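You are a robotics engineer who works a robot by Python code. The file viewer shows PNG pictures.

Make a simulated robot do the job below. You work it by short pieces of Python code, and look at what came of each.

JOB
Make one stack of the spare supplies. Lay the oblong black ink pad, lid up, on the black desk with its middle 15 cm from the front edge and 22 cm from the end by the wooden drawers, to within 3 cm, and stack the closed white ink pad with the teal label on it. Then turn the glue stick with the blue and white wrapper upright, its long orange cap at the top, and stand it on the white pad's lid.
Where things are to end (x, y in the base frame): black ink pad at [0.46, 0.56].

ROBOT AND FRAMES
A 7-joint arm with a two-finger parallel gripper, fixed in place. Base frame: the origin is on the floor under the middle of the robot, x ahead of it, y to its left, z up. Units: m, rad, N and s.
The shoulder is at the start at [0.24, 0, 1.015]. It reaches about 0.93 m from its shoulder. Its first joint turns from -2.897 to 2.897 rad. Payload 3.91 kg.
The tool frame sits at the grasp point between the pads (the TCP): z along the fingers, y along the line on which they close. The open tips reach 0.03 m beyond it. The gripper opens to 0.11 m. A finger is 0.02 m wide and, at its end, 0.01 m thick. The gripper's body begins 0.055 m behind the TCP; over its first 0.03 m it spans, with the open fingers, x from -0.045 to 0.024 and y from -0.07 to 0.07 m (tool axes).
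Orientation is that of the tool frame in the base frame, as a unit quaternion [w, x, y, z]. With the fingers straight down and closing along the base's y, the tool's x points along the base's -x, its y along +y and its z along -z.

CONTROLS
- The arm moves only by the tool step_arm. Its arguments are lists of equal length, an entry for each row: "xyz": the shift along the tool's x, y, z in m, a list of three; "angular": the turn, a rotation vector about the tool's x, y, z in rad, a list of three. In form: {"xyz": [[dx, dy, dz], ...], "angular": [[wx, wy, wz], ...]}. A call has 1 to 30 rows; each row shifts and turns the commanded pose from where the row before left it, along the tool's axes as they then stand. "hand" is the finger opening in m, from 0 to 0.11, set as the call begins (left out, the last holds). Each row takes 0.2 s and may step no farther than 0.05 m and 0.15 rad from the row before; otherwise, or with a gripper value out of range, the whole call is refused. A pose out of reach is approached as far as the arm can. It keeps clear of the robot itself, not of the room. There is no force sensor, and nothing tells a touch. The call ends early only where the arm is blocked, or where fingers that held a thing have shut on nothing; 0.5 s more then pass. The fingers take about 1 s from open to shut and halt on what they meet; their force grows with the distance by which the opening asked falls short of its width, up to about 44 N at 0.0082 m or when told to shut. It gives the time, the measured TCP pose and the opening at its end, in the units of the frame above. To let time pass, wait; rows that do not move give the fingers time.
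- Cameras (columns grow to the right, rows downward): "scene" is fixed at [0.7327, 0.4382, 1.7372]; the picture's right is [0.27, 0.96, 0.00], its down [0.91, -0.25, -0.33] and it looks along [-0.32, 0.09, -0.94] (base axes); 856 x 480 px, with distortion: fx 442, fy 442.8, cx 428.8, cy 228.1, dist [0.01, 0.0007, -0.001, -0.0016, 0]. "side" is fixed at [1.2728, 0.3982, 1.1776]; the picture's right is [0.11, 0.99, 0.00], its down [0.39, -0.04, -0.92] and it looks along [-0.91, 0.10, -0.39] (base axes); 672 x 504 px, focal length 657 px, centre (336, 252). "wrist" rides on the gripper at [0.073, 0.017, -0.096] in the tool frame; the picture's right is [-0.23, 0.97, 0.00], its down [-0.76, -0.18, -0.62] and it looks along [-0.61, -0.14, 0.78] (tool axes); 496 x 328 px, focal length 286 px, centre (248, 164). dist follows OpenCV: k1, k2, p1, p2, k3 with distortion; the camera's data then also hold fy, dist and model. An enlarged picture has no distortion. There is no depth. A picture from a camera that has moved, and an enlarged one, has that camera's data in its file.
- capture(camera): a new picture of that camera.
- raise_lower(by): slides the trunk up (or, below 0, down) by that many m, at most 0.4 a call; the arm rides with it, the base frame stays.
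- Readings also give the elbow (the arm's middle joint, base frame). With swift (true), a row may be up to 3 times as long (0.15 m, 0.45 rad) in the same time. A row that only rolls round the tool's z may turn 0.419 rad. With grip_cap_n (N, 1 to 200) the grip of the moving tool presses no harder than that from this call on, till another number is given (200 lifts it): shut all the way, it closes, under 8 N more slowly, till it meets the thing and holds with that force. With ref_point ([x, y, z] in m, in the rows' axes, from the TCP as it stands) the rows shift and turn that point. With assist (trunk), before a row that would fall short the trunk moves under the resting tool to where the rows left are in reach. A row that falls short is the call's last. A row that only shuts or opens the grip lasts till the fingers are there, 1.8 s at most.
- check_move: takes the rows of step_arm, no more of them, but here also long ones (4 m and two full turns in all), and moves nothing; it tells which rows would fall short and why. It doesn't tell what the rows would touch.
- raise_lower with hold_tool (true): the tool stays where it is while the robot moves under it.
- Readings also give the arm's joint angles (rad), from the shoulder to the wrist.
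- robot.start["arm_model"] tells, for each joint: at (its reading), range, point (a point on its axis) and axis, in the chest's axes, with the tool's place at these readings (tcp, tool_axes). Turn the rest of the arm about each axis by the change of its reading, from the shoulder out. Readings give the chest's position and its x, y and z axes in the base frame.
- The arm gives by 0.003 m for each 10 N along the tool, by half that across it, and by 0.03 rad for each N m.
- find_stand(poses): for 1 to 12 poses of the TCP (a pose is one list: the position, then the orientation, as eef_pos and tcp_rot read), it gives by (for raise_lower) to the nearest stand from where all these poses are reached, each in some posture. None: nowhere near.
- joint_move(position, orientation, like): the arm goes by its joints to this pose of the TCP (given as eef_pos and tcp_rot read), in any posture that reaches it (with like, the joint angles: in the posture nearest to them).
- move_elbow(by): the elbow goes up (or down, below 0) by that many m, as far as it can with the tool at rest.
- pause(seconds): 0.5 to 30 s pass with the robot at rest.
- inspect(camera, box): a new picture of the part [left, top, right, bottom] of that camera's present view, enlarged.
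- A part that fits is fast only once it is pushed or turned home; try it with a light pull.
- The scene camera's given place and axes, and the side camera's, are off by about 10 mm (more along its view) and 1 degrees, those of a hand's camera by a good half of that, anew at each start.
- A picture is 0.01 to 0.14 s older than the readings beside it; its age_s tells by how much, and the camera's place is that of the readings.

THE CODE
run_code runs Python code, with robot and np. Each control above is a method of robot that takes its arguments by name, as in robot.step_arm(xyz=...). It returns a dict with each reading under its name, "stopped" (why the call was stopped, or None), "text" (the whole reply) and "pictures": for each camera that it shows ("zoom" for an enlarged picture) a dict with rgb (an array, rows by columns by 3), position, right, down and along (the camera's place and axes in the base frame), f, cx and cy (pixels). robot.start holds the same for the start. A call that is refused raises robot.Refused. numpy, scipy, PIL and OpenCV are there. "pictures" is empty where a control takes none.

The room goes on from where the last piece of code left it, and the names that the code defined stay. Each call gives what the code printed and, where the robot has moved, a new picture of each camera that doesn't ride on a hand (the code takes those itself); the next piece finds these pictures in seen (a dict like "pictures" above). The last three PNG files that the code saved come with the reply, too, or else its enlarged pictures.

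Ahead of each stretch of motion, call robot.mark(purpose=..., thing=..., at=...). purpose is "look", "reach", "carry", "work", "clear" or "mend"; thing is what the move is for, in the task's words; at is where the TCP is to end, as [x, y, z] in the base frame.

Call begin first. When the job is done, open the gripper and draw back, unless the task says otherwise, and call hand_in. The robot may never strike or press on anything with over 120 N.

Request:
begin()

```text
The code runs in /workdir/runs/start0.
t: 0.0
eef_pos: [0.0524, 0.3857, 1.0517]
tcp_rot: [0.0, 0.0, 1.0, 0.0]
opening: 0.1099
joint angles: [-1.005, 1.946, -1.201, 1.843, -1.098, 1.798, -0.168]
elbow: [0.3907, 0.298, 1.1598]
trunk travel left (down, up): [-0.53, 0.153]
chest position: [0.1402, 0.0006, 1.0145]
chest axes: [[1.0, 0.0004, 0.0], [-0.0004, 1.0, 0.0], [0.0, 0.0, 1.0]]
at 0 s; pictures: scene, side
```

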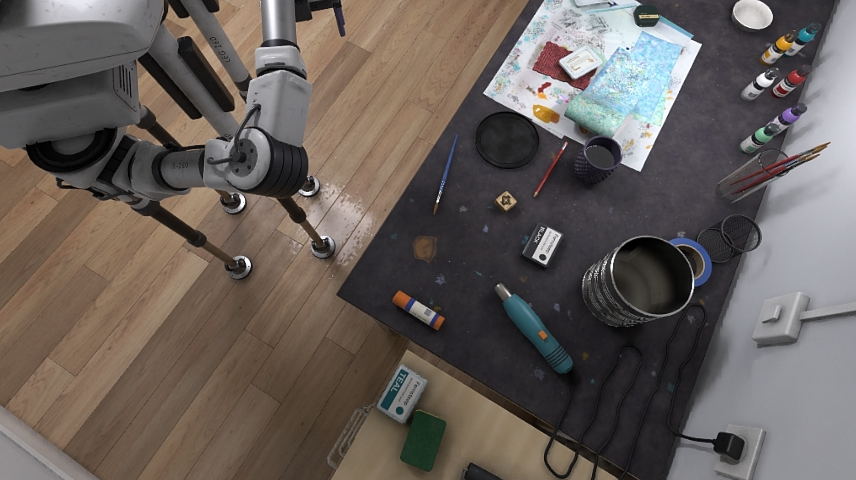

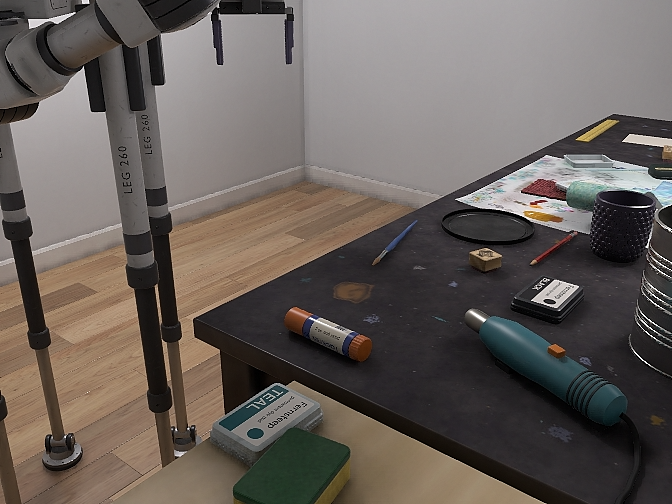

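```python
import json, cv2
from PIL import Image
s=robot.start
for k,v in s.items():
    if k!='pictures': print(k, v)
for c,p in s['pictures'].items():
    print(c,{k:v for k,v in p.items() if k!='rgb'})
r=robot.inspect(camera='scene',box=[320,180,620,480])
print({k:v for k,v in r['pictures']['zoom'].items() if k!='rgb'}, r['pictures']['zoom']['rgb'].shape)
r=robot.inspect(camera='side',box=[180,240,600,504])
print({k:v for k,v in r['pictures']['zoom'].items() if k!='rgb'}, r['pictures']['zoom']['rgb'].shape)
```

```text
stopped None
text t: 0.0
eef_pos: [0.0524, 0.3857, 1.0517]
tcp_rot: [0.0, 0.0, 1.0, 0.0]
opening: 0.1099
joint angles: [-1.005, 1.946, -1.201, 1.843, -1.098, 1.798, -0.168]
elbow: [0.3907, 0.298, 1.1598]
trunk travel left (down, up): [-0.53, 0.153]
chest position: [0.1402, 0.0006, 1.0145]
chest axes: [[1.0, 0.0004, 0.0], [-0.0004, 1.0, 0.0], [0.0, 0.0, 1.0]]
t 0.0
eef_pos [0.0524, 0.3857, 1.0517]
tcp_rot [0.0, 0.0, 1.0, 0.0]
opening 0.1099
joint angles [-1.005, 1.946, -1.201, 1.843, -1.098, 1.798, -0.168]
elbow [0.3907, 0.298, 1.1598]
trunk travel left (down, up) [-0.53, 0.153]
chest position [0.1402, 0.0006, 1.0145]
chest axes [[1.0, 0.0004, 0.0], [-0.0004, 1.0, 0.0], [0.0, 0.0, 1.0]]
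arm_model {'at': [-1.00496, 1.94604, -1.20096, 1.84289, -1.09816, 1.79821, -0.16842], 'range': [[-2.86234, 2.86234], [-1.15192, 2.16421], [-2.56563, 2.56563], [0.03491, 2.56563], [-2.86234, 2.86234], [-2.00713, 2.00713], [-3.00197, 3.00197]], 'point': [[0.1, 0.0, 0.1], [0.1, 0.0, 0.0], [0.1539, 0.0848, 0.0396], [0.2493, 0.2964, 0.1438], [0.1474, 0.3455, 0.1854], [-0.0877, 0.3854, 0.2406], [-0.0877, 0.3854, 0.1706]], 'axis': [[0.0, 0.0, -1.0], [0.8442, -0.5361, 0.0], [0.4988, 0.7854, 0.3666], [0.1219, -0.4823, 0.8675], [-0.9606, 0.1627, 0.2255], [-0.167, -0.986, 0.0], [-0.0001, 0.0, -1.0]], 'slides': [False, False, False, False, False, False, False], 'tcp': [-0.0877, 0.3854, 0.0356], 'tool_axes': [[-1.0, -0.0006, 0.0001], [-0.0006, 1.0, 0.0], [-0.0001, 0.0, -1.0]]}
scene {'position': array([0.7327, 0.4382, 1.7372]), 'right': array([0.2656, 0.9641, 0.    ]), 'down': array([ 0.9106, -0.2509, -0.3284]), 'along': array([-0.3166,  0.0872, -0.9445]), 'f': 442.0, 'cx': 428.8, 'cy': 228.1, 'fy': 442.8, 'dist': array([ 0.01  ,  0.0007, -0.001 , -0.0016,  0.    ]), 'model': 'radial', 'age_s': 0.076}
wrist {'position': array([-0.0216,  0.4012,  1.1464]), 'right': array([2.261e-01, 9.741e-01, 2.000e-04]), 'down': array([ 0.7613, -0.1769,  0.6238]), 'along': array([ 0.6076, -0.1409, -0.7816]), 'f': 285.6, 'cx': 248.0, 'cy': 164.0, 'age_s': 0.067}
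side {'position': array([1.2728, 0.3982, 1.1776]), 'right': array([0.1117, 0.9937, 0.    ]), 'down': array([ 0.3921, -0.0441, -0.9189]), 'along': array([-0.9131,  0.1026, -0.3946]), 'f': 657.4, 'cx': 336.0, 'cy': 252.0, 'age_s': 0.085}
{'position': array([0.7327, 0.4382, 1.7372]), 'right': array([0.2656, 0.9641, 0.    ]), 'down': array([ 0.9106, -0.2509, -0.3284]), 'along': array([-0.3166,  0.0872, -0.9445]), 'f': 708.0, 'cx': 361.6, 'cy': 76.8, 'age_s': 0.076} (479, 856, 3)
{'position': array([1.2728, 0.3982, 1.1776]), 'right': array([0.1117, 0.9937, 0.    ]), 'down': array([ 0.3921, -0.0441, -0.9189]), 'along': array([-0.9131,  0.1026, -0.3946]), 'f': 1051.9, 'cx': 249.6, 'cy': 100.8, 'age_s': 0.085} (504, 672, 3)
at 0 s; pictures: 002_zoom.png, 003_zoom.png
```

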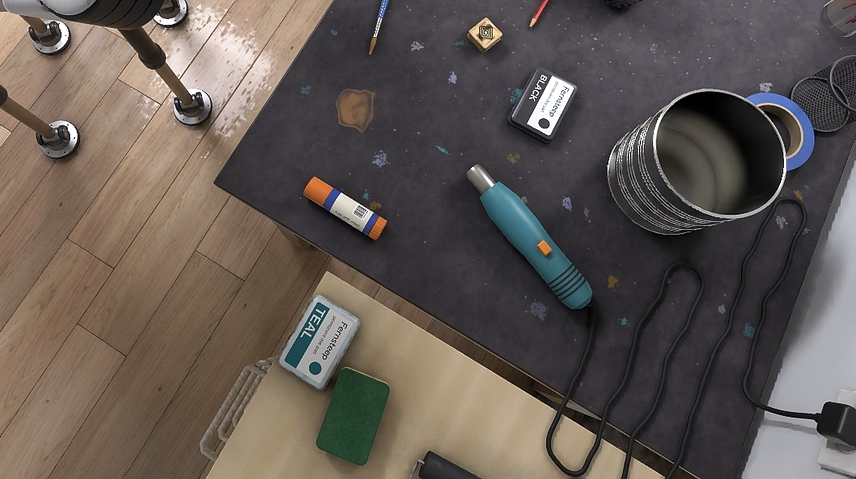

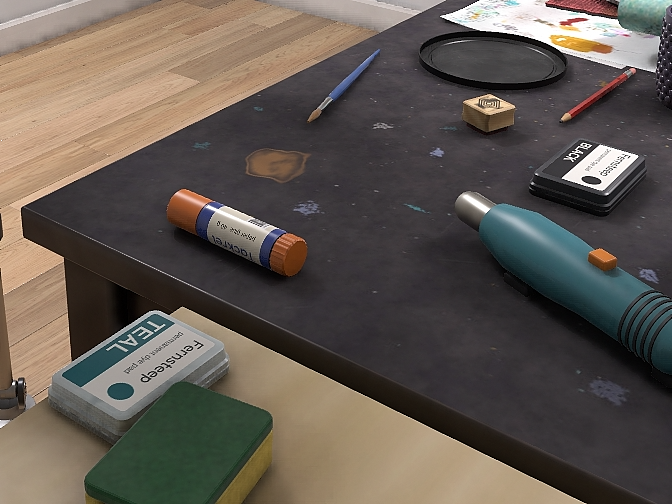

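```python
Z={}
def zoom(name,cam,box):
    r=robot.inspect(camera=cam,box=box); p=r['pictures']['zoom']; Z[name]=p
    Image.fromarray(p['rgb']).save(name+'.png')
    print(name,p['rgb'].shape,p['f'],p['cx'],p['cy'])
    return p
zoom('sc_black','scene',[471,206,613,286])
zoom('sc_teal','scene',[320,354,498,454])
zoom('sc_glue','scene',[348,270,490,350])
```

```text
sc_black (479, 856, 3) 2651.8 -251.4 132.1
sc_teal (479, 856, 3) 2122.4 522.1 -602.7
sc_glue (479, 856, 3) 2649.0 486.1 -250.5
at 0 s; pictures: sc_black.png, sc_teal.png, sc_glue.png
```

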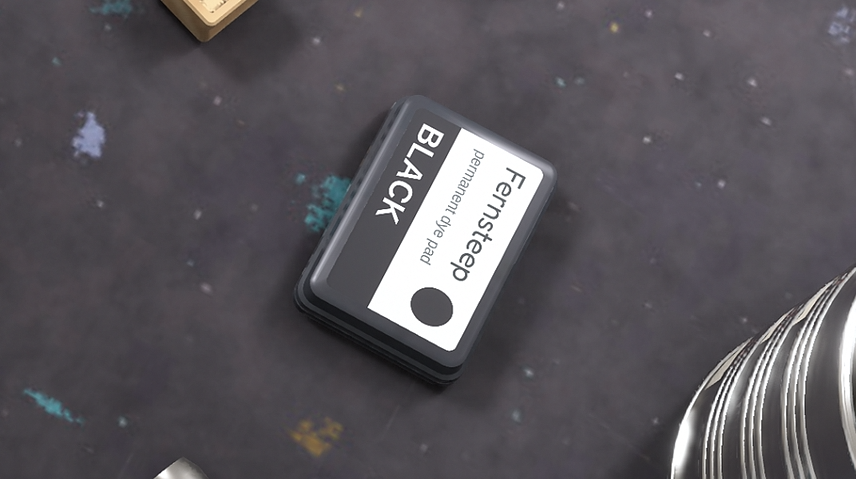

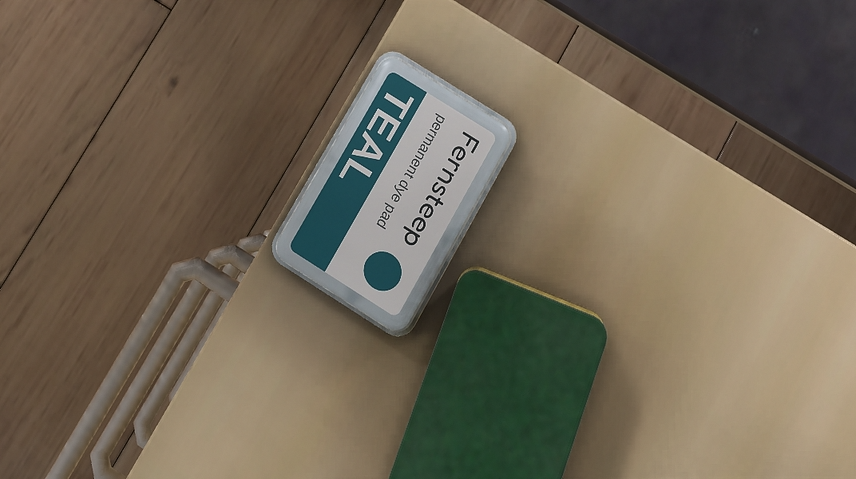

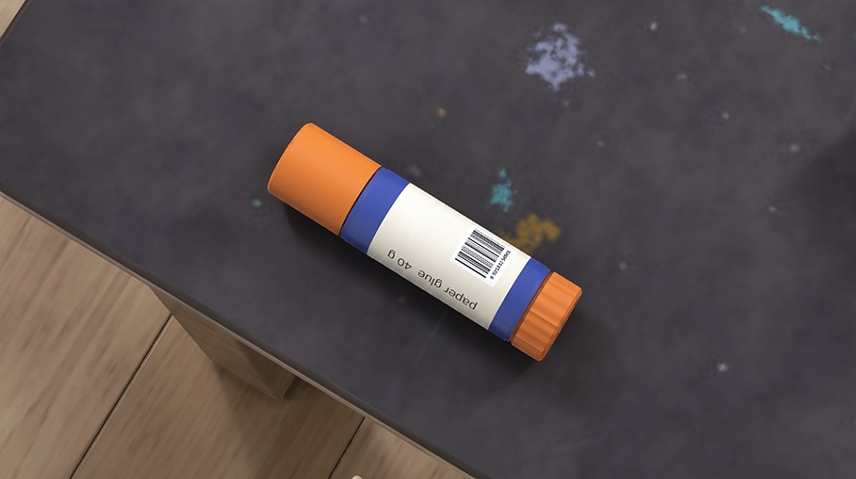

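```python
zoom('sd_black','side',[492,258,604,342])
zoom('sd_teal','side',[195,370,365,498])
zoom('sd_glue','side',[272,292,384,376])
```

```text
sd_black (504, 672, 3) 3944.5 -936.0 -36.0
sd_teal (504, 672, 3) 2588.6 556.5 -464.6
sd_glue (504, 672, 3) 3944.5 384.0 -240.0
at 0 s; pictures: sd_black.png, sd_teal.png, sd_glue.png
```

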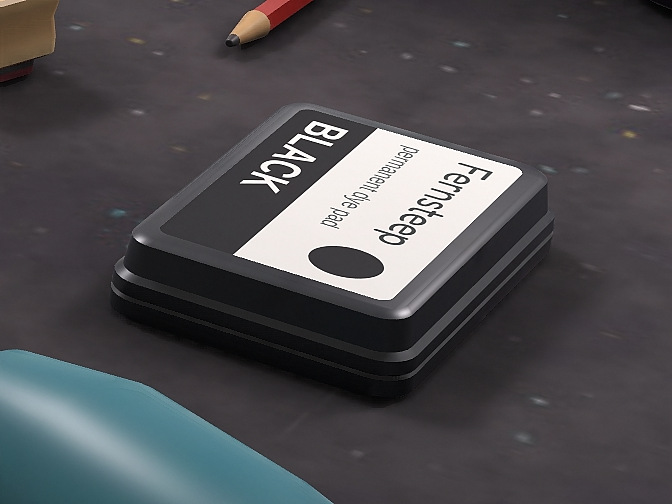

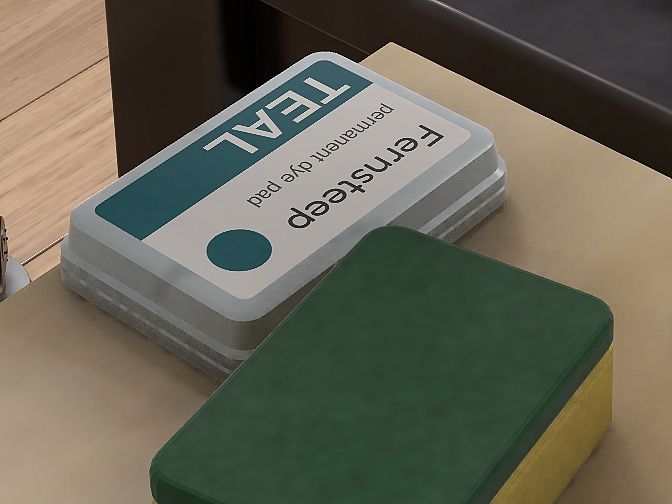

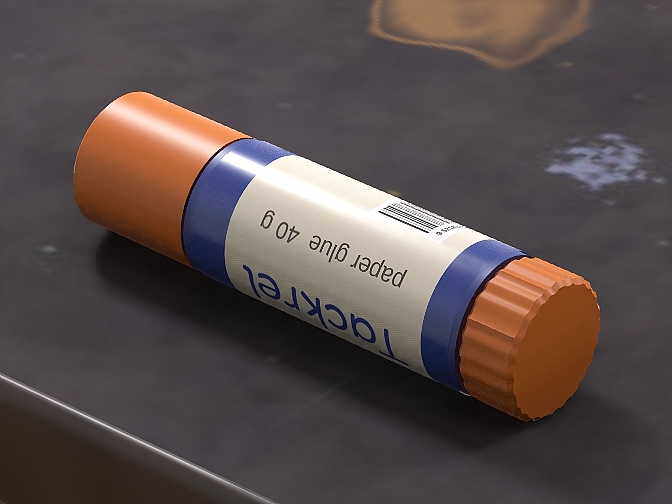

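```python
np.set_printoptions(precision=4,suppress=True,linewidth=160)
from scipy.spatial.transform import Rotation as Rot
Z['scene']=s['pictures']['scene'];Z['side']=s['pictures']['side'];Z['w0']=s['pictures']['wrist']
def nrm(v): v=np.asarray(v,float); return v/np.linalg.norm(v)
def camray(p,uv):
    fx=p['f'];fy=p.get('fy',fx)
    if 'dist' in p and p['dist'] is not None:
        K=np.array([[fx,0,p['cx']],[0,fy,p['cy']],[0,0,1.]])
        x,y=cv2.undistortPoints(np.array([[uv]],float),K,np.array(p['dist'],float))[0,0]
    else: x=(uv[0]-p['cx'])/fx;y=(uv[1]-p['cy'])/fy
    return np.array([x,y,1.])
def ray(n,uv):
    p=Z[n] if isinstance(n,str) else n
    x,y,_=camray(p,uv)
    return np.array(p['position']),nrm(x*p['right']+y*p['down']+p['along'])
def tri(*obs):
    A=np.zeros((3,3));b=np.zeros(3);rs=[ray(*o) for o in obs]
    for o,d in rs:
        M=np.eye(3)-np.outer(d,d);A+=M;b+=M@o
    X=np.linalg.solve(A,b)
    return X,[round(float(np.linalg.norm(np.cross(X-o,d))),4) for o,d in rs]
def onz(n,uv,z):
    o,d=ray(n,uv);return o+d*(z-o[2])/d[2]
C={
'b_dot':[('sc_black',(432,307)),('sd_black',(346,262))],
'b_l1':[('sc_black',(462,128)),('sd_black',(379,128))],
'b_l2':[('sc_black',(367,307)),('sd_black',(233,254))],
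'b_l3':[('sc_black',(451,350)),('sd_black',(386,299))],
'b_l4':[('sc_black',(542,173)),('sd_black',(522,171))],
't_dot':[('sc_teal',(382,271)),('sd_teal',(239,250))],
't_l1':[('sc_teal',(427,93)),('sd_teal',(374,83))],
't_l2':[('sc_teal',(325,272)),('sd_teal',(141,241))],
'g_bar':[('sc_glue',(475,228)),('sd_glue',(397,202))],
'corner':[('scene',(337,294)),('side',(194,319))],
'pencil':[('scene',(533,198)),('side',(530.5,265.5))],
'brush':[('scene',(433.5,215)),('side',(372,266))],
'drcorner':[('scene',(407,349)),('side',(294,380.6))],
'stain':[('sc_glue',(556,55)),('sd_glue',(603,162))],
}
for k,o in C.items(): print(k,*tri(*o))
Image.fromarray(Z['w0']['rgb']).resize((992,656)).save('w0.png')
```

```text
b_dot [0.5471 0.757  0.7799] [0.0027, 0.0027]
b_l1 [0.4833 0.7924 0.7799] [0.0024, 0.0024]
b_l2 [0.5407 0.7339 0.7799] [0.0029, 0.0029]
b_l3 [0.5646 0.7582 0.7801] [0.0028, 0.0028]
b_l4 [0.5085 0.8155 0.7798] [0.0024, 0.0024]
t_dot [0.7689 0.3732 0.7791] [0.0057, 0.0057]
t_l1 [0.7057 0.4086 0.7794] [0.0053, 0.0053]
t_l2 [0.7628 0.35   0.779 ] [0.0056, 0.0056]
g_bar [0.5876 0.4759 0.7852] [0.0019, 0.0019]
corner [0.4996 0.294  0.7572] [0.0038, 0.0038]
pencil [0.3999 0.7912 0.7635] [0.0029, 0.0029]
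brush [0.379  0.5503 0.7657] [0.0031, 0.0031]
drcorner [0.6562 0.4157 0.7581] [0.0047, 0.0047]
stain [0.5296 0.5255 0.7591] [0.004, 0.004]
at 0 s; pictures: w0.png
```

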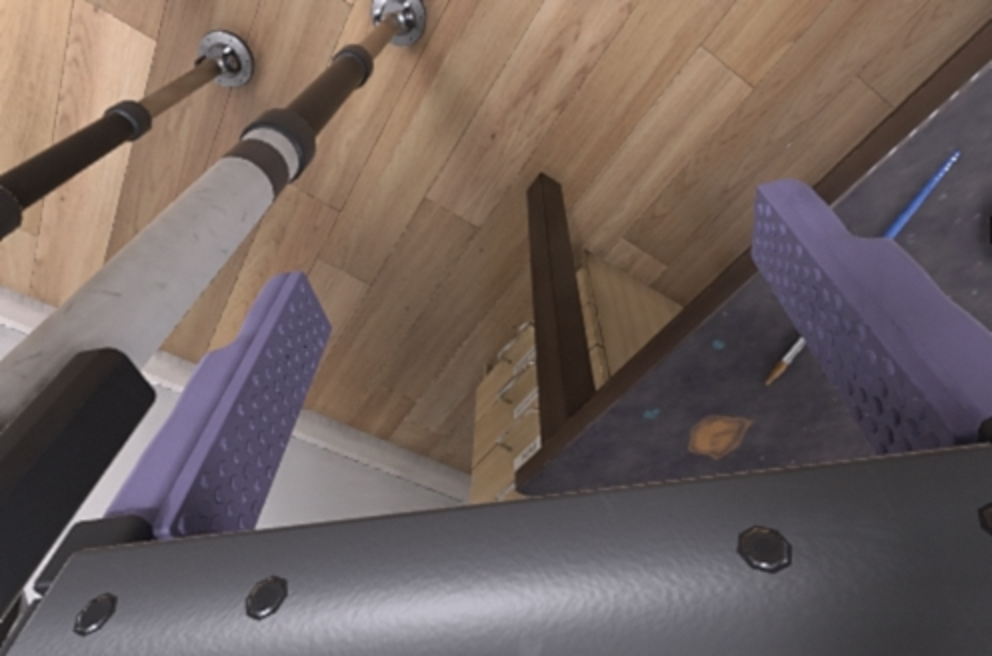

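```python
zd=0.759
c=onz('scene',(337,294),zd);f=onz('scene',(528,0),zd);e=onz('scene',(575,440),zd)
uf=nrm(f-c);ue=nrm(e-c);print(c,uf,ue,uf@ue, c+0.22*uf+0.15*ue)
print('black top',[onz('sc_black',u,0.779) for u in [(410,90),(562,165),(458,372),(304,283)]])
print('teal top',[onz('sc_teal',u,0.779) for u in [(388,46),(523,127),(405,342),(266,252)]])
print('sponge',[onz('sc_teal',u,0.79) for u in [(463,264),(612,318)]], tri(('sc_teal',(470,272)),('sd_teal',(385,228))), tri(('sc_teal',(602,326)),('sd_teal',(606,305))))
print('glue',[onz('sc_glue',u,0.774) for u in [(287,158),(562,325),(308,123),(267,190),(582,290),(541,361)]])
for n,u,z in [('stamp',(506,201),.78),('heat tip',(500,289),.78),('brush tip',(433.5,215),.765),('brush end',(457,134),.765),('stain',(425,249),zd),('can',(655,277),.92),('lid',(507,140),.765),('cup',(603,153),.85)]:
    print(n,onz('scene',u,z))
zoom('sd_grip','side',[190,0,320,98])
zoom('sc_grip','scene',[260,0,402,80])
zoom('sc_paper','scene',[480,0,720,135])
```

```text
[0.5001 0.2904 0.759 ] [-0.7009  0.7133  0.    ] [0.7194 0.6946 0.    ] -0.008689592302497183 [0.4538 0.5516 0.759 ]
black top [array([0.4626, 0.7765, 0.779 ]), array([0.5066, 0.8219, 0.779 ]), array([0.5722, 0.7553, 0.779 ]), array([0.5246, 0.7116, 0.779 ])]
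teal top [array([0.6822, 0.392 , 0.779 ]), array([0.7296, 0.4394, 0.779 ]), array([0.7978, 0.37  , 0.779 ]), array([0.7488, 0.3224, 0.779 ])]
sponge [array([0.7747, 0.4012, 0.79  ]), array([0.8108, 0.4549, 0.79  ])] (array([0.7787, 0.4083, 0.79  ]), [0.0051, 0.0051]) (array([0.8132, 0.4555, 0.7916]), [0.0054, 0.0054])
glue [array([0.5429, 0.415 , 0.774 ]), array([0.6273, 0.4954, 0.774 ]), array([0.5324, 0.4256, 0.774 ]), array([0.5523, 0.4052, 0.774 ]), array([0.6173, 0.5057, 0.774 ]), array([0.6375, 0.4847, 0.774 ])]
stamp [0.3952 0.7188 0.78  ]
heat tip [0.5891 0.6395 0.78  ]
brush tip [0.3783 0.5473 0.765 ]
brush end [0.1848 0.6627 0.765 ]
stain [0.4516 0.5065 0.759 ]
can [0.6661 0.8988 0.92  ]
lid [0.2344 0.7784 0.765 ]
cup [0.3673 0.9468 0.85  ]
sd_grip (504, 672, 3) 3381.0 752.6 1296.0
sc_grip (479, 856, 3) 2657.4 1012.1 1363.0
sc_paper (479, 856, 3) 1575.5 -181.3 808.3
at 0 s; pictures: sd_grip.png, sc_grip.png, sc_paper.png
```

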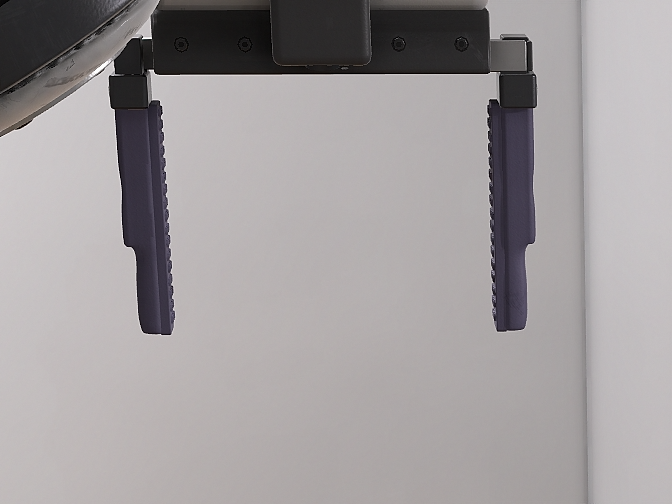

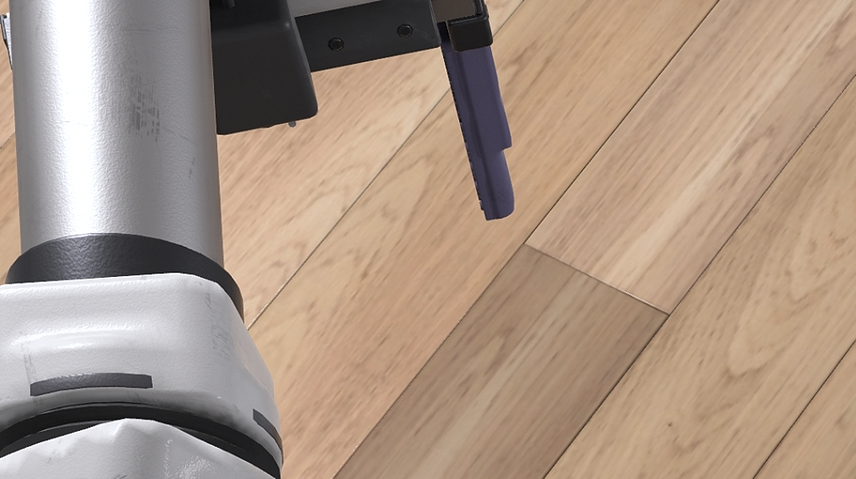

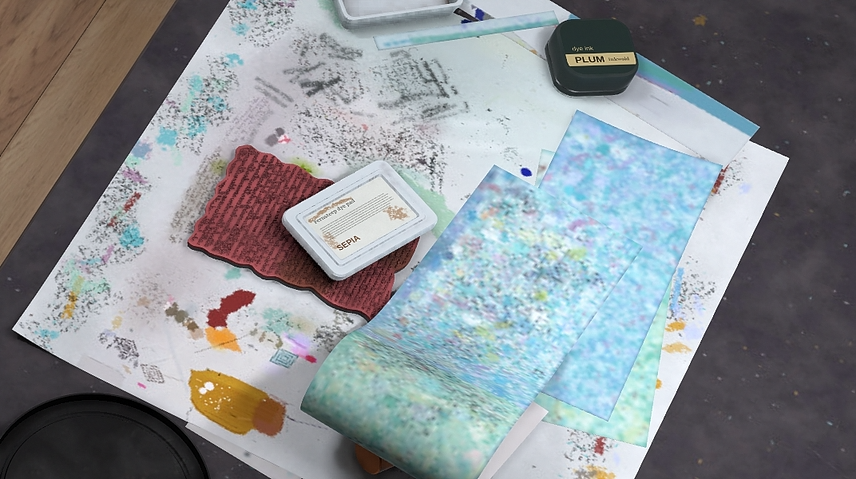

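```python
from scipy.spatial.transform import Slerp
from scipy.optimize import least_squares
def q2R(q): return Rot.from_quat([q[1],q[2],q[3],q[0]]).as_matrix()
def R2q(R): q=Rot.from_matrix(R).as_quat(); return [float(q[3]),float(q[0]),float(q[1]),float(q[2])]
def proj(p,X):
    p=Z[p] if isinstance(p,str) else p
    d=np.asarray(X)-p['position'];x=d@p['right']/(d@p['along']);y=d@p['down']/(d@p['along'])
    return np.array([p['cx']+p['f']*x,p['cy']+p.get('fy',p['f'])*y])
P0=np.array(s['eef_pos']);R0=q2R(s['tcp_rot'])
for y in(-.055,.055):
    for x in (-.01,.01):
        X=P0+R0@np.array([x,y,.03]);print(x,y,proj('sd_grip',X),proj('sc_grip',X),proj('w0',X)*2)
def Rdown(yaw_y):  # tool y heading
    y=np.array([np.cos(yaw_y),np.sin(yaw_y),0]);z=np.array([0,0,-1.]);return np.c_[np.cross(y,z),y,z]
AM=s['arm_model']
def fk(q,chest=np.array(s['chest position'])):
    R=np.eye(3);t=np.zeros(3);pts=[]
    for i in range(7):
        p=np.array(AM['point'][i]);a=nrm(AM['axis'][i]);pts.append(R@p+t+chest)
        Ri=Rot.from_rotvec(a*(q[i]-AM['at'][i])).as_matrix()
        t=t+R@(p-Ri@p);R=R@Ri
    return R@np.array(AM['tcp'])+t+chest,R@np.array(AM['tool_axes']).T,np.array(pts)
lo,hi=np.array(AM['range']).T
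def ik(P,R,q0,chest=np.array(s['chest position'])):
    def res(q):
        p,r,_=fk(q,chest);return np.r_[(p-P)*10,Rot.from_matrix(r@R.T).as_rotvec()*3,(q-q0)*0.02]
    o=least_squares(res,np.clip(q0,lo+1e-3,hi-1e-3),bounds=(lo,hi));return o.x,np.linalg.norm(o.fun[:6])
def rows_from(P,R,poses):
    xyz=[];ang=[]
    for p,r in poses:
        xyz.append((R.T@(p-P)).tolist());ang.append(Rot.from_matrix(R.T@r).as_rotvec().tolist());P,R=p,r
    return xyz,ang
def bez(ctrl,u):
    c=np.array(ctrl,float)
    while len(c)>1: c=c[:-1]*(1-u)+c[1:]*u
    return c[0]
def sstep(x): x=np.clip(x,0,1);return x*x*(3-2*x)
def path(ctrl,Ra,Rb,v=0.04,w=0.12,ru=(0,1),ramp=2.5,Rf=None):
    us=np.linspace(0,1,401);Ps=np.array([bez(ctrl,u) for u in us])
    rv=Rot.from_matrix(Ra.T@Rb).as_rotvec()
    fr=lambda u: (u if ru==(0,1) else sstep((u-ru[0])/(ru[1]-ru[0])))
    RR=(lambda u: Ra@Rot.from_rotvec(rv*fr(u)).as_matrix()) if Rf is None else (lambda u:Rf(fr(u)))
    Rs=[RR(u) for u in us]
    da=np.array([Rot.from_matrix(Rs[i].T@Rs[i+1]).magnitude() for i in range(400)])
    ds=np.maximum(np.linalg.norm(np.diff(Ps,axis=0),axis=1)/v,da/w)+1e-9
    S=np.r_[0,np.cumsum(ds)];n=max(2,int(np.ceil(S[-1]+ramp)))
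    tt=np.linspace(0,n,1001);vel=np.minimum(1,np.minimum(tt,n-tt)/ramp);cs=np.cumsum(vel);cs=cs/cs[-1]*S[-1]
    uu=np.interp(np.interp(np.arange(1,n+1),tt,cs),S,us);uu[-1]=1
    return [(bez(ctrl,u),RR(u)) for u in uu]
CP,CR=P0.copy(),R0.copy();last=s
def show(r):
    R=q2R(r['tcp_rot'])
    print('t',r['t'],'pos',r['eef_pos'],'err',np.array(r['eef_pos'])-CP,'rot err',Rot.from_matrix(R@CR.T).as_rotvec(),'open',r['opening'],'stopped',r['stopped'])
    print(' q',r['joint angles'],'elbow',r['elbow'],'chest',r['chest position'])
def check(poses):
    x,a=rows_from(CP,CR,poses);print(len(x),robot.check_move(xyz=x,angular=a)['text'])
def go(poses,**kw):
    global CP,CR,last
    x,a=rows_from(CP,CR,poses)
    last=robot.step_arm(xyz=x,angular=a,**kw);CP,CR=poses[-1][0].copy(),poses[-1][1].copy();show(last);return last
def simq(poses,q0=None):
    q=np.array(last['joint angles']) if q0 is None else q0
    for i,(p,r) in enumerate(poses):
        q,e=ik(p,r,q,np.array(last['chest position']))
        if i%4==0 or i==len(poses)-1: print(i,p,q.round(2),round(e,4),fk(q)[2][3])
    return q
# can
for z in (.9,.93,.96):
    pts=np.array([onz('scene',u,z) for u in [(612,270),(694,283),(649,236),(657,318)]]);print(z,pts.mean(0),np.linalg.norm(pts-pts.mean(0),axis=1))
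print('can foot',onz('scene',(582,287),.76),onz('scene',(620,327),.76),onz('side',(629,345),.76))
Rb=Rdown(np.radians(43.5));Hb=np.array([0.516,0.768,0.875])
pp=path([CP,[0.33,0.60,1.05],[0.516,0.768,1.0],Hb],CR,Rb)
check(pp);q=simq(pp)
```

```text
-0.01 -0.055 [162.9368 338.7728] [160.1897 309.1735] [316.7973 323.0709]
0.01 -0.055 [165.6661 331.1052] [150.3341 262.0261] [284.2538 263.2085]
-0.01 0.055 [484.1934 333.9927] [486.674  237.9829] [725.5552 244.7758]
0.01 0.055 [481.964  326.4713] [474.6131 191.845 ] [727.1348 170.5446]
0.9 [0.6617 0.9067 0.9   ] [0.078  0.0778 0.0815 0.0801]
0.93 [0.6642 0.89   0.93  ] [0.0752 0.075  0.0786 0.0772]
0.96 [0.6668 0.8732 0.96  ] [0.0724 0.0722 0.0757 0.0743]
can foot [0.6306 0.822  0.76  ] [0.7344 0.8686 0.76  ] [0.6297 0.8275 0.76  ]
20 would fall short: row 14, 15, 16, 17, 18 (row 14: the arm is stretched; short by 0.018 m and 0.017 rad; no clear posture reaches the last pose from here; with assist the robot looks for a place from which the rows are in reach)
0 [0.0586 0.3905 1.0517] [-0.99  1.94 -1.2   1.84 -1.1   1.8  -0.18] 0.0 [0.3933 0.2953 1.1578]
4 [0.1651 0.4741 1.048 ] [-0.83  1.89 -1.23  1.67 -1.2   1.86 -0.41] 0.0 [0.4432 0.2731 1.1384]
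8 [0.2832 0.5696 1.0351] [-0.81  1.86 -1.32  1.31 -1.34  1.87 -0.7 ] 0.0 [0.4528 0.2716 1.1248]
12 [0.398  0.6654 1.0061] [-1.04  1.83 -1.47  0.57 -1.51  1.84 -1.09] 0.0003 [0.3842 0.3178 1.1117]
16 [0.4984 0.7523 0.9354] [-1.14  1.73 -1.54  0.2  -1.58  1.61 -1.14] 0.6727 [0.3562 0.3383 1.0722]
19 [0.516 0.768 0.875] [-1.13  1.65 -1.55  0.2  -1.59  1.51 -1.01] 0.7818 [0.3621 0.3399 1.0435]
at 0 s; pictures: scene, side
```

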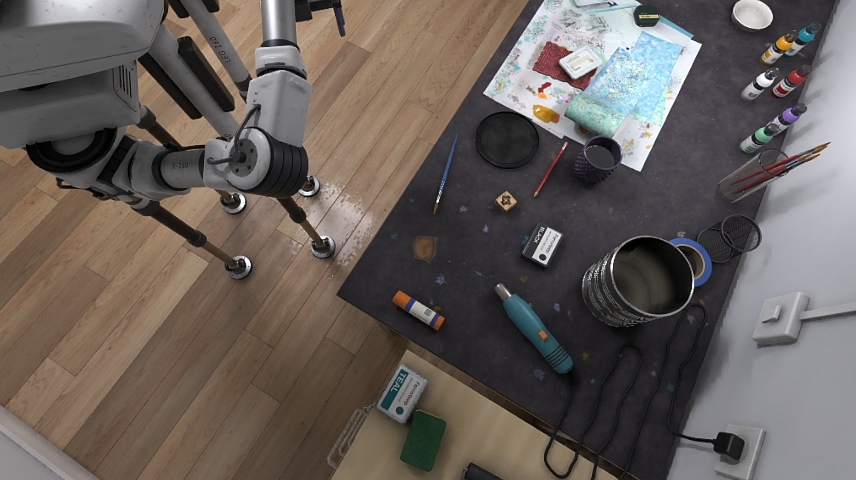

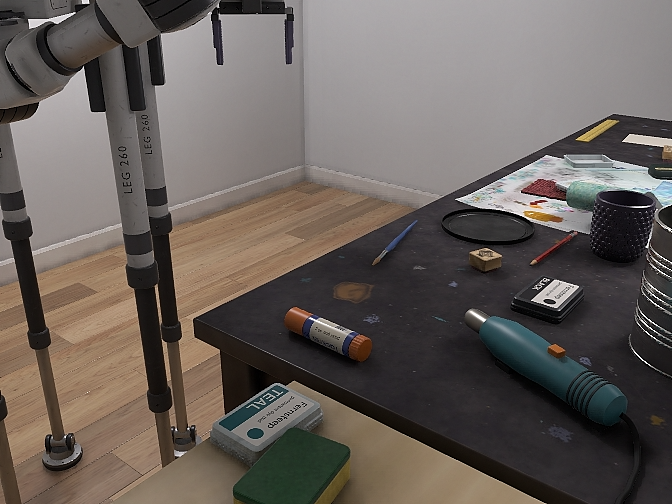

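```python
def Rtilt(head,tilt):  # tool x heading (camera side), fingers lean toward that heading by tilt
    h=np.array([np.cos(head),np.sin(head),0]);up=np.array([0,0,1.])
    z=h*np.sin(tilt)-up*np.cos(tilt);x=h*np.cos(tilt)+up*np.sin(tilt);return np.c_[x,np.cross(z,x),z]
a=onz('sc_black',(462,128),.78);b=onz('sc_black',(367,307),.78);ub=nrm(b-a);print('black u',np.degrees(np.arctan2(ub[1],ub[0])),np.linalg.norm(b-a))
cb=(a+b)/2
for n,uv,z in [('sc_black',(370,355),.761),('sc_black',(370,349),.767),('sc_black',(487,124),.777),('sd_black',(250,358),.76),('sd_black',(250,335),.766)]:
    print(n,(onz(n,uv,z)-cb)@ub)
a=onz('sc_teal',(427,93),.779);b=onz('sc_teal',(325,272),.779);ut=nrm(b-a);print('teal u',np.degrees(np.arctan2(ut[1],ut[0])),np.linalg.norm(b-a))
Rb=Rtilt(np.radians(44.5),np.radians(30));Gb=np.array([0.516,0.768,0.77])
Hb=Gb-0.115*Rb[:,2];print(Hb)
pp=path([CP,[0.25,0.52,1.05],Hb-0.12*Rb[:,2],Hb],CR,Rb,v=0.042,w=0.135)
check(pp+[(Gb-0.025*Rb[:,2],Rb)]);q=simq(pp+[(Gb-0.025*Rb[:,2],Rb)])
```

```text
black u -45.91805895832236 0.08222950690065875
sc_black 0.0506404785893108
sc_black 0.05060526263391131
sc_black -0.048797682557469496
sd_black 0.04322700675278378
sd_black 0.04423891331255175
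teal u -45.72558258322456 0.08239841873400958
[0.475  0.7277 0.8696]
22 every row is in reach
0 [0.0589 0.3902 1.0516] [-0.99  1.95 -1.2   1.84 -1.1   1.8  -0.16] 0.0 [0.3946 0.2942 1.1587]
4 [0.1699 0.4702 1.0418] [-0.74  1.91 -1.23  1.8  -1.25  1.72 -0.04] 0.0 [0.4648 0.2512 1.1471]
8 [0.2838 0.5598 1.0136] [-0.63  1.87 -1.34  1.64 -1.45  1.59  0.14] 0.0 [0.4964 0.2292 1.1281]
12 [0.3787 0.64   0.97  ] [-0.65  1.81 -1.47  1.4  -1.65  1.46  0.42] 0.0 [0.496  0.2408 1.1021]
16 [0.4472 0.7014 0.9138] [-0.76  1.72 -1.58  1.12 -1.82  1.35  0.78] 0.0 [0.4726 0.2724 1.0687]
20 [0.475  0.7277 0.8696] [-0.87  1.66 -1.63  0.93 -1.92  1.31  1.07] 0.0 [0.4458 0.2968 1.0427]
21 [0.5071 0.7592 0.7917] [-1.05  1.52 -1.64  0.5  -1.92  1.13  0.87] 0.0005 [0.3901 0.3292 0.995 ]
at 0 s; pictures: scene, side
```

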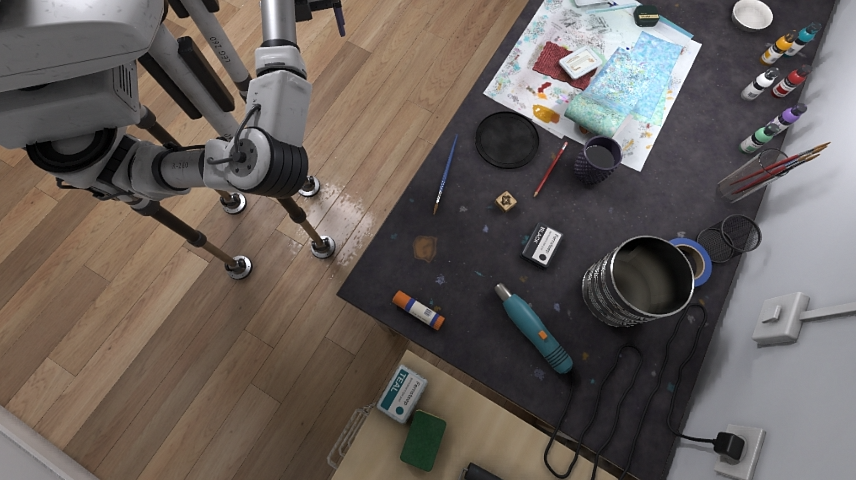

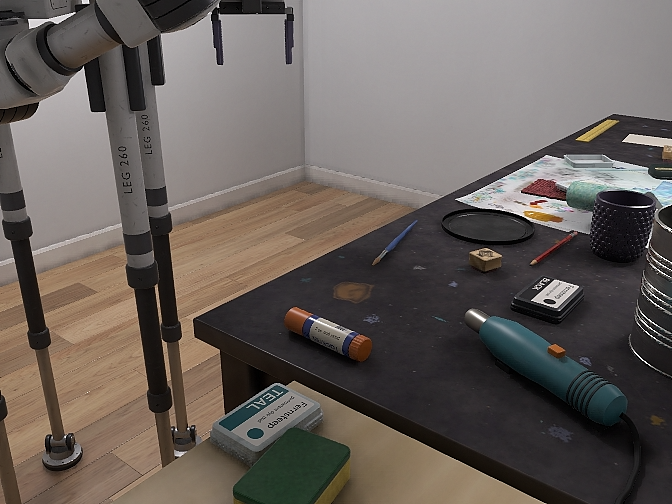

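```python
Rb=Rtilt(np.radians(44.5),np.radians(32));Gb=np.array([0.518,0.771,0.77])
Hb=Gb-0.105*Rb[:,2]
pp=path([CP,[0.25,0.52,1.05],Hb-0.12*Rb[:,2],Hb],CR,Rb,v=0.042,w=0.135)
robot.mark(purpose='reach',thing='black ink pad',at=(Gb-0.025*Rb[:,2]).tolist())
go(pp,hand=0.11)
ST={}
def cap(name,cam='wrist',sc=2):
    r=robot.capture(camera=cam);p=r['pictures'][cam];Z[name]=p;ST[name]=last
    im=Image.fromarray(p['rgb']);im.resize((im.width*sc,im.height*sc),Image.LANCZOS).save(name+'.png');return p
ST['w0']=s
cap('w1')
print({k:v for k,v in Z['w1'].items() if k!='rgb'})
```

```text
t 4.8 pos [0.4779, 0.7316, 0.8587] err [-0.0004 -0.0004 -0.0003] rot err [0.0027 0.0015 0.0007] open 0.1099 stopped None
 q [-0.867, 1.642, -1.658, 0.93, -1.951, 1.26, 1.101] elbow [0.4465, 0.2947, 1.0404] chest [0.1402, 0.0005, 1.015]
{'position': array([0.4976, 0.7286, 0.9763]), 'right': array([ 0.5452, -0.829 , -0.125 ]), 'down': array([-0.8201, -0.5583,  0.1254]), 'along': array([-0.1737,  0.0341, -0.9842]), 'f': 285.6, 'cx': 248.0, 'cy': 164.0, 'age_s': 0.063}
at 5 s; pictures: scene, side, w1.png
```

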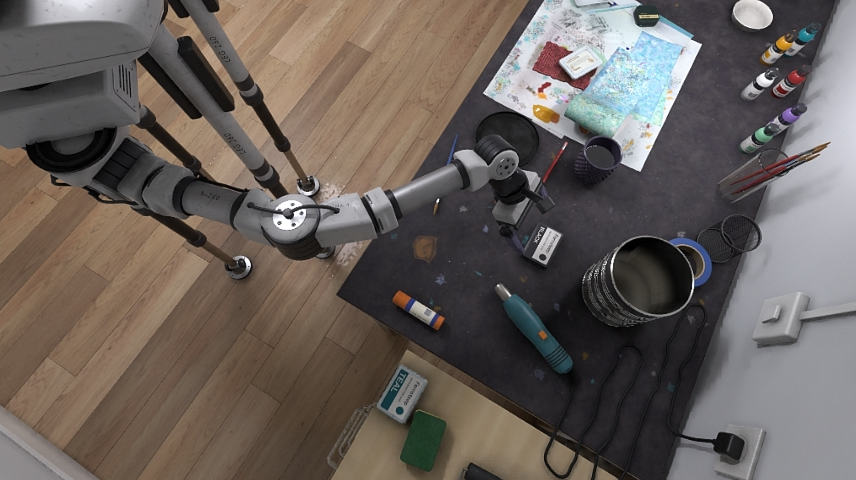

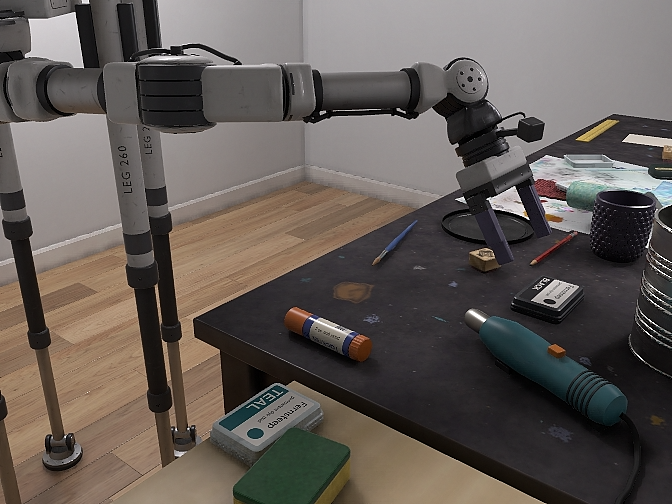

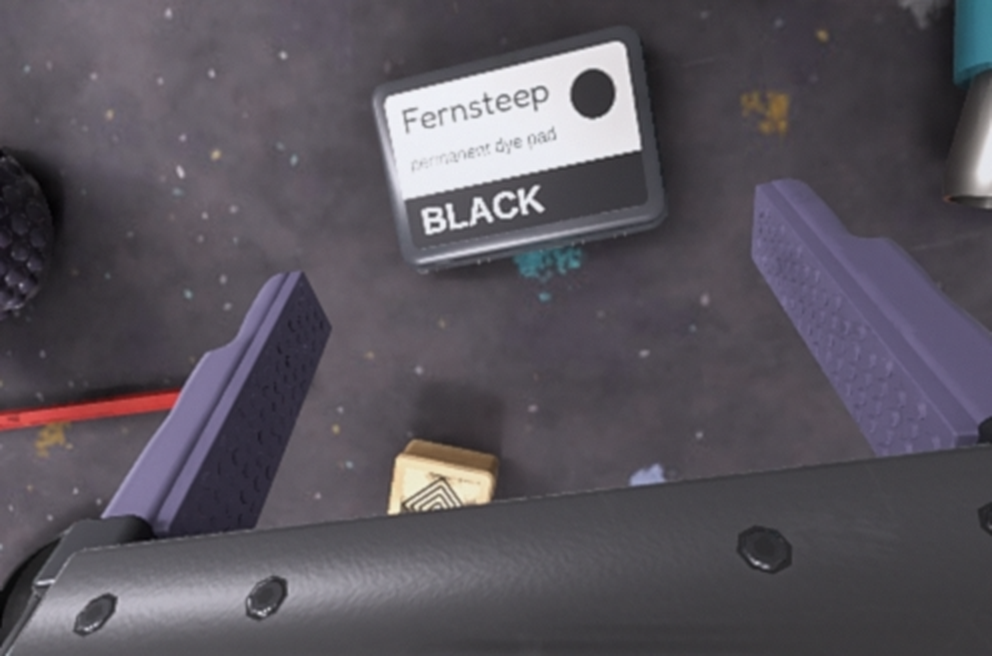

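```python
zoom('sd_g1','side',[455,160,599,268]);ST['sd_g1']=last
zoom('sc_g1','scene',[455,180,597,260]);ST['sc_g1']=last
zoom('w1z','wrist',[130,0,420,192]);ST['w1z']=last
def toolpt(st,X): return np.array(st['eef_pos'])+q2R(st['tcp_rot'])@np.array(X)
for y in(-.055,.055):
    for x in (-.01,.01):
        X=toolpt(last,[x,y,.03]);print(x,y,proj('sd_g1',X),proj('sc_g1',X),proj('w1z',X))
Image.fromarray(Z['w1z']['rgb']).resize((992,656),Image.LANCZOS).save('w1z.png')
```

```text
sd_g1 (504, 672, 3) 3068.0 -555.3 429.3
sc_g1 (479, 856, 3) 2649.0 -155.0 287.6
w1z (328, 496, 3) 487.8 201.9 280.2
-0.01 -0.055 [375.3424 362.5723] [519.1646 156.0947] [ 46.9474 275.2232]
0.01 -0.055 [433.4314 343.0966] [568.2791 166.8517] [ 18.5218 223.4222]
-0.01 0.055 [211.9045 478.5739] [387.2566 403.2975] [400.3961 207.0251]
0.01 0.055 [272.6821 459.2181] [436.1881 417.7982] [401.8241 142.4589]
at 5 s; pictures: sd_g1.png, sc_g1.png, w1z.png
```

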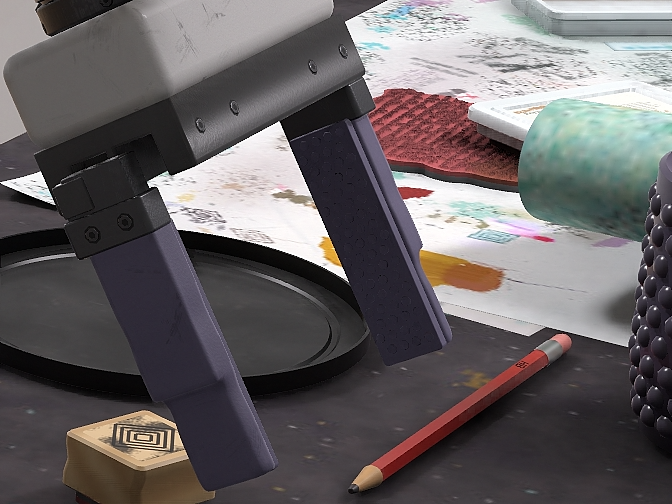

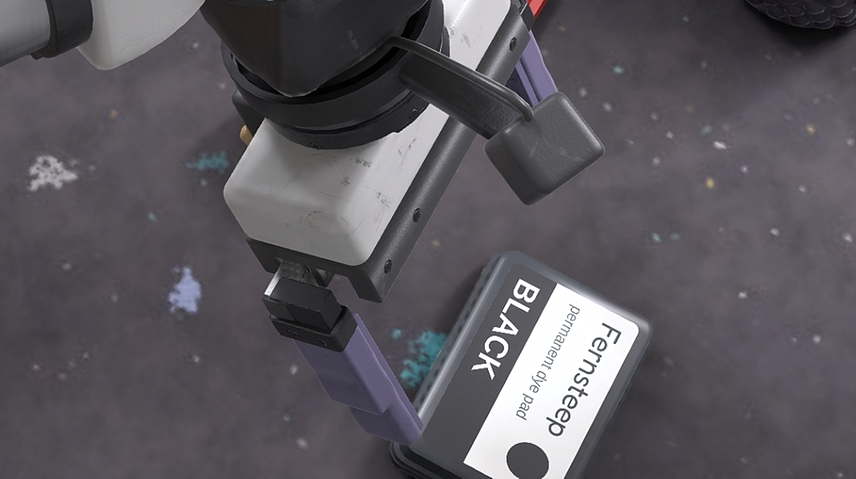

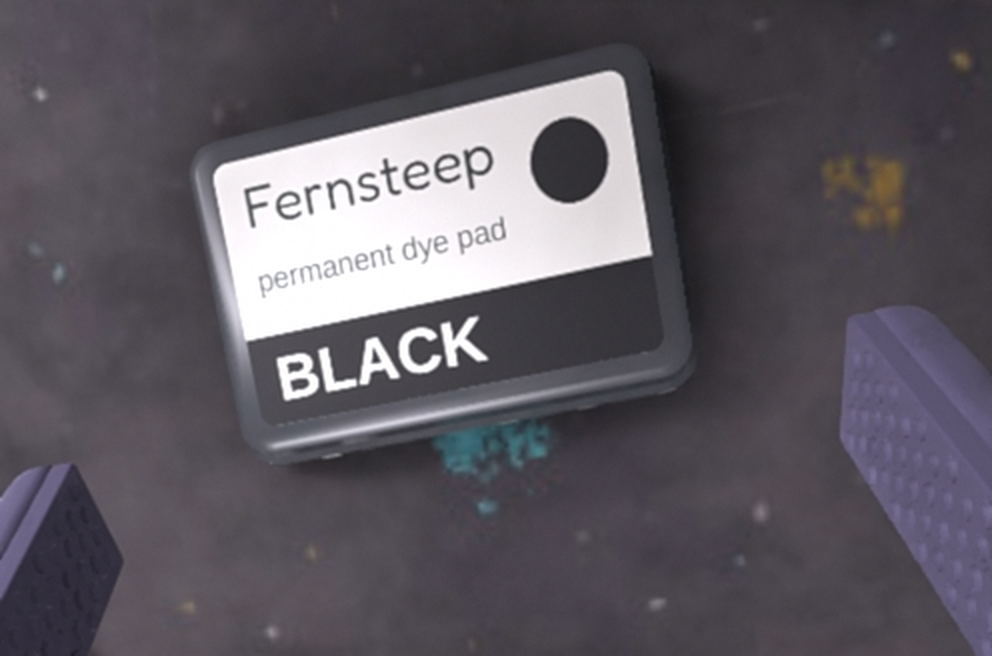

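```python
ST['sd_grip']=s;ST['sc_grip']=s
def camof(n): return 0 if n.startswith('sc') else (1 if n.startswith('s') else 2)
CAL=np.zeros((3,6))
def corr(n,cal=None):
    p=dict(Z[n]);c=(CAL if cal is None else cal)[camof(n)]
    M=np.c_[p['right'],p['down'],p['along']];p['position']=p['position']+M@c[:3]
    M=M@Rot.from_rotvec(c[3:]).as_matrix();p['right'],p['down'],p['along']=M.T;return p
h=lambda u,v:(u/2,v/2)
# tool points: params a,L,y1,y2,zs,xs,xb,yo
TO=[('w1z',h(74,463),('f',1,-1)),('w1z',h(123,559),('f',-1,-1)),('w1z',h(848,317),('f',1,1)),('w1z',h(840,440),('f',-1,1)),
('w1',h(96,613),('s',2,-1)),('w1',h(266,597),('s',1,-1)),('w1',h(765,549),('s',1,1)),
('sd_g1',(385,366),('f',-1,-1)),('sd_g1',(442,348),('f',1,-1)),('sd_g1',(278,464),('f',1,1)),
('sd_g1',(200,125),('s',2,1)),('sd_g1',(234,107),('s',1,1)),('sd_g1',(313,66),('s',1,-1)),('sd_g1',(343,51),('s',2,-1)),
('sc_g1',(388,266),('s',2,1)),('sc_g1',(417,215),('s',1,1)),('sc_g1',(513,44),('s',2,-1)),('sc_g1',(424,428),('f',1,1)),
('sd_grip',(170,335),('f',-1,-1)),('sd_grip',(497,332),('f',-1,1)),('sc_grip',(486,221),('f',-1,1)),
('sd_grip',(181,44),('b',2,-1)),('sd_grip',(245,44),('b',1,-1)),('sd_grip',(398,44),('b',1,1)),('sd_grip',(461,43),('b',2,1)),('sc_grip',(336,44),('b',1,1)),('sc_grip',(405,30),('b',2,1))]
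def tp(k,g):
    a,L,y1,y2,zs,xs,xb,yo=g
    if k[0]=='f': return [k[1]*a,k[2]*yo,L]
    return [xs if k[0]=='s' else xb,k[2]*(y1 if k[1]==1 else y2),zs]
C['b_dot'].append(('w1z',h(569,160)));C['b_l1'].append(('w1z',h(246,341)));C['b_l2'].append(('w1z',h(652,255)))
C['brush'].append(('w0',h(767,385)))
C['d_teal']=[('w1z',h(487,507)),('sc_black',(300,179)),('sd_black',(118,213))]
C['pencil']=[('scene',(533,198)),('sd_black',(226,44))]
g0=np.array([.01,.03,.026,.047,-.065,.024,-.024,.055]);gs=np.array([.001,.0007,.01,.01,.01,.002,.02,.001])
def ba(verbose=True):
    global CAL,GP,WP
    keys=list(C);X0=np.array([tri(*[(corr(n),u) for n,u in C[k]])[0] for k in keys])
    names=set(n for k in keys for n,u in C[k])|set(t[0] for t in TO)
    pre={(n,u):camray(Z[n],u)[:2] for n,u in [o for k in keys for o in C[k]]+[t[:2] for t in TO]}
    def res(x,lab=None):
        cal=x[:18].reshape(3,6);g=x[18:26];X=x[26:].reshape(-1,3);P={n:corr(n,cal) for n in names};r=[]
        def e(n,u,Xw,sm,l):
            p=P[n];d=Xw-p['position'];zz=d@p['along'];v=(np.array([d@p['right'],d@p['down']])/zz-pre[(n,u)])*zz
            if lab is not None: lab.append((l,n,(v*1000).round(1)))
            return v/np.hypot(sm,1.0*zz/p['f'])
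        for k,Xk in zip(keys,X):
            for n,u in C[k]: r.append(e(n,u,Xk,0.0003,k))
        for n,u,k in TO: r.append(e(n,u,toolpt(ST[n],tp(k,g)),0.0003 if camof(n)==2 else (0.002 if ST[n] is s else 0.0007),k))
        r.append((cal[:2,:3]/.01).ravel());r.append((cal[:2,3:]/.015).ravel());r.append(cal[2,:3]/.006);r.append(cal[2,3:]/.009);r.append((g-g0)/gs)
        return np.concatenate(r)
    o=least_squares(res,np.r_[CAL.ravel(),g0,X0.ravel()],loss='soft_l1',x_scale=0.01)
    CAL=o.x[:18].reshape(3,6);GP=o.x[18:26];WP=dict(zip(keys,o.x[26:].reshape(-1,3)))
    lab=[];res(o.x,lab)
    print(CAL,GP,o.cost)
    for k in keys: print(k,WP[k])
    if verbose:
        for l in lab:
            if np.abs(l[2]).max()>0.9: print(l)
ba()
for u in [(760,512),(657,604),(272,632),(961,61),(40,93),(58,271),(188,606),(886,39)]:
    X=onz(corr('w1z'),h(*u),WP['d_teal'][2]);print(u,proj(corr('sc_black'),X),proj(corr('sd_black'),X))
```

```text
[[ 0.0036  0.0041  0.0066  0.0035  0.0013 -0.0131]
 [-0.0025 -0.0006  0.0014 -0.0006  0.0006 -0.005 ]
 [-0.0043 -0.0027 -0.0016 -0.0001 -0.0063 -0.0182]] [ 0.0097  0.03    0.0252  0.0457 -0.064   0.0236 -0.0239  0.0558] 15.453413910844702
b_dot [0.5444 0.7589 0.7806]
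b_l1 [0.4807 0.7937 0.7807]
b_l2 [0.5385 0.7356 0.7807]
b_l3 [0.5618 0.7603 0.7807]
b_l4 [0.5054 0.8171 0.7805]
t_dot [0.77   0.3776 0.7799]
t_l1 [0.7067 0.4125 0.7802]
t_l2 [0.7644 0.3546 0.7799]
g_bar [0.5878 0.4766 0.7857]
corner [0.5043 0.2973 0.7588]
pencil [0.398  0.7913 0.765 ]
brush [0.3818 0.5517 0.7681]
drcorner [0.6576 0.4192 0.7591]
stain [0.5303 0.5277 0.7601]
d_teal [0.4793 0.7337 0.7609]
('g_bar', 'sc_glue', array([-4.5,  0.1]))
('brush', 'w0', array([-2.1, -0.3]))
(760, 512) [206.6304 288.009 ] [-38.7451 288.0739]
(657, 604) [197.6681 214.6677] [-54.1787 228.9476]
(272, 632) [316.3399  41.2372] [138.3836 112.7056]
(961, 61) [342.5485 509.7109] [213.3423 497.9478]
(40, 93) [647.3393 140.2148] [708.6698 223.308 ]
(58, 271) [561.3947  82.9874] [550.6463 169.807 ]
(188, 606) [358.6546  14.069 ] [205.851   97.7494]
(886, 39) [376.3051 489.2417] [274.3993 483.8706]
at 5 s; pictures: none, as the robot has not moved
```

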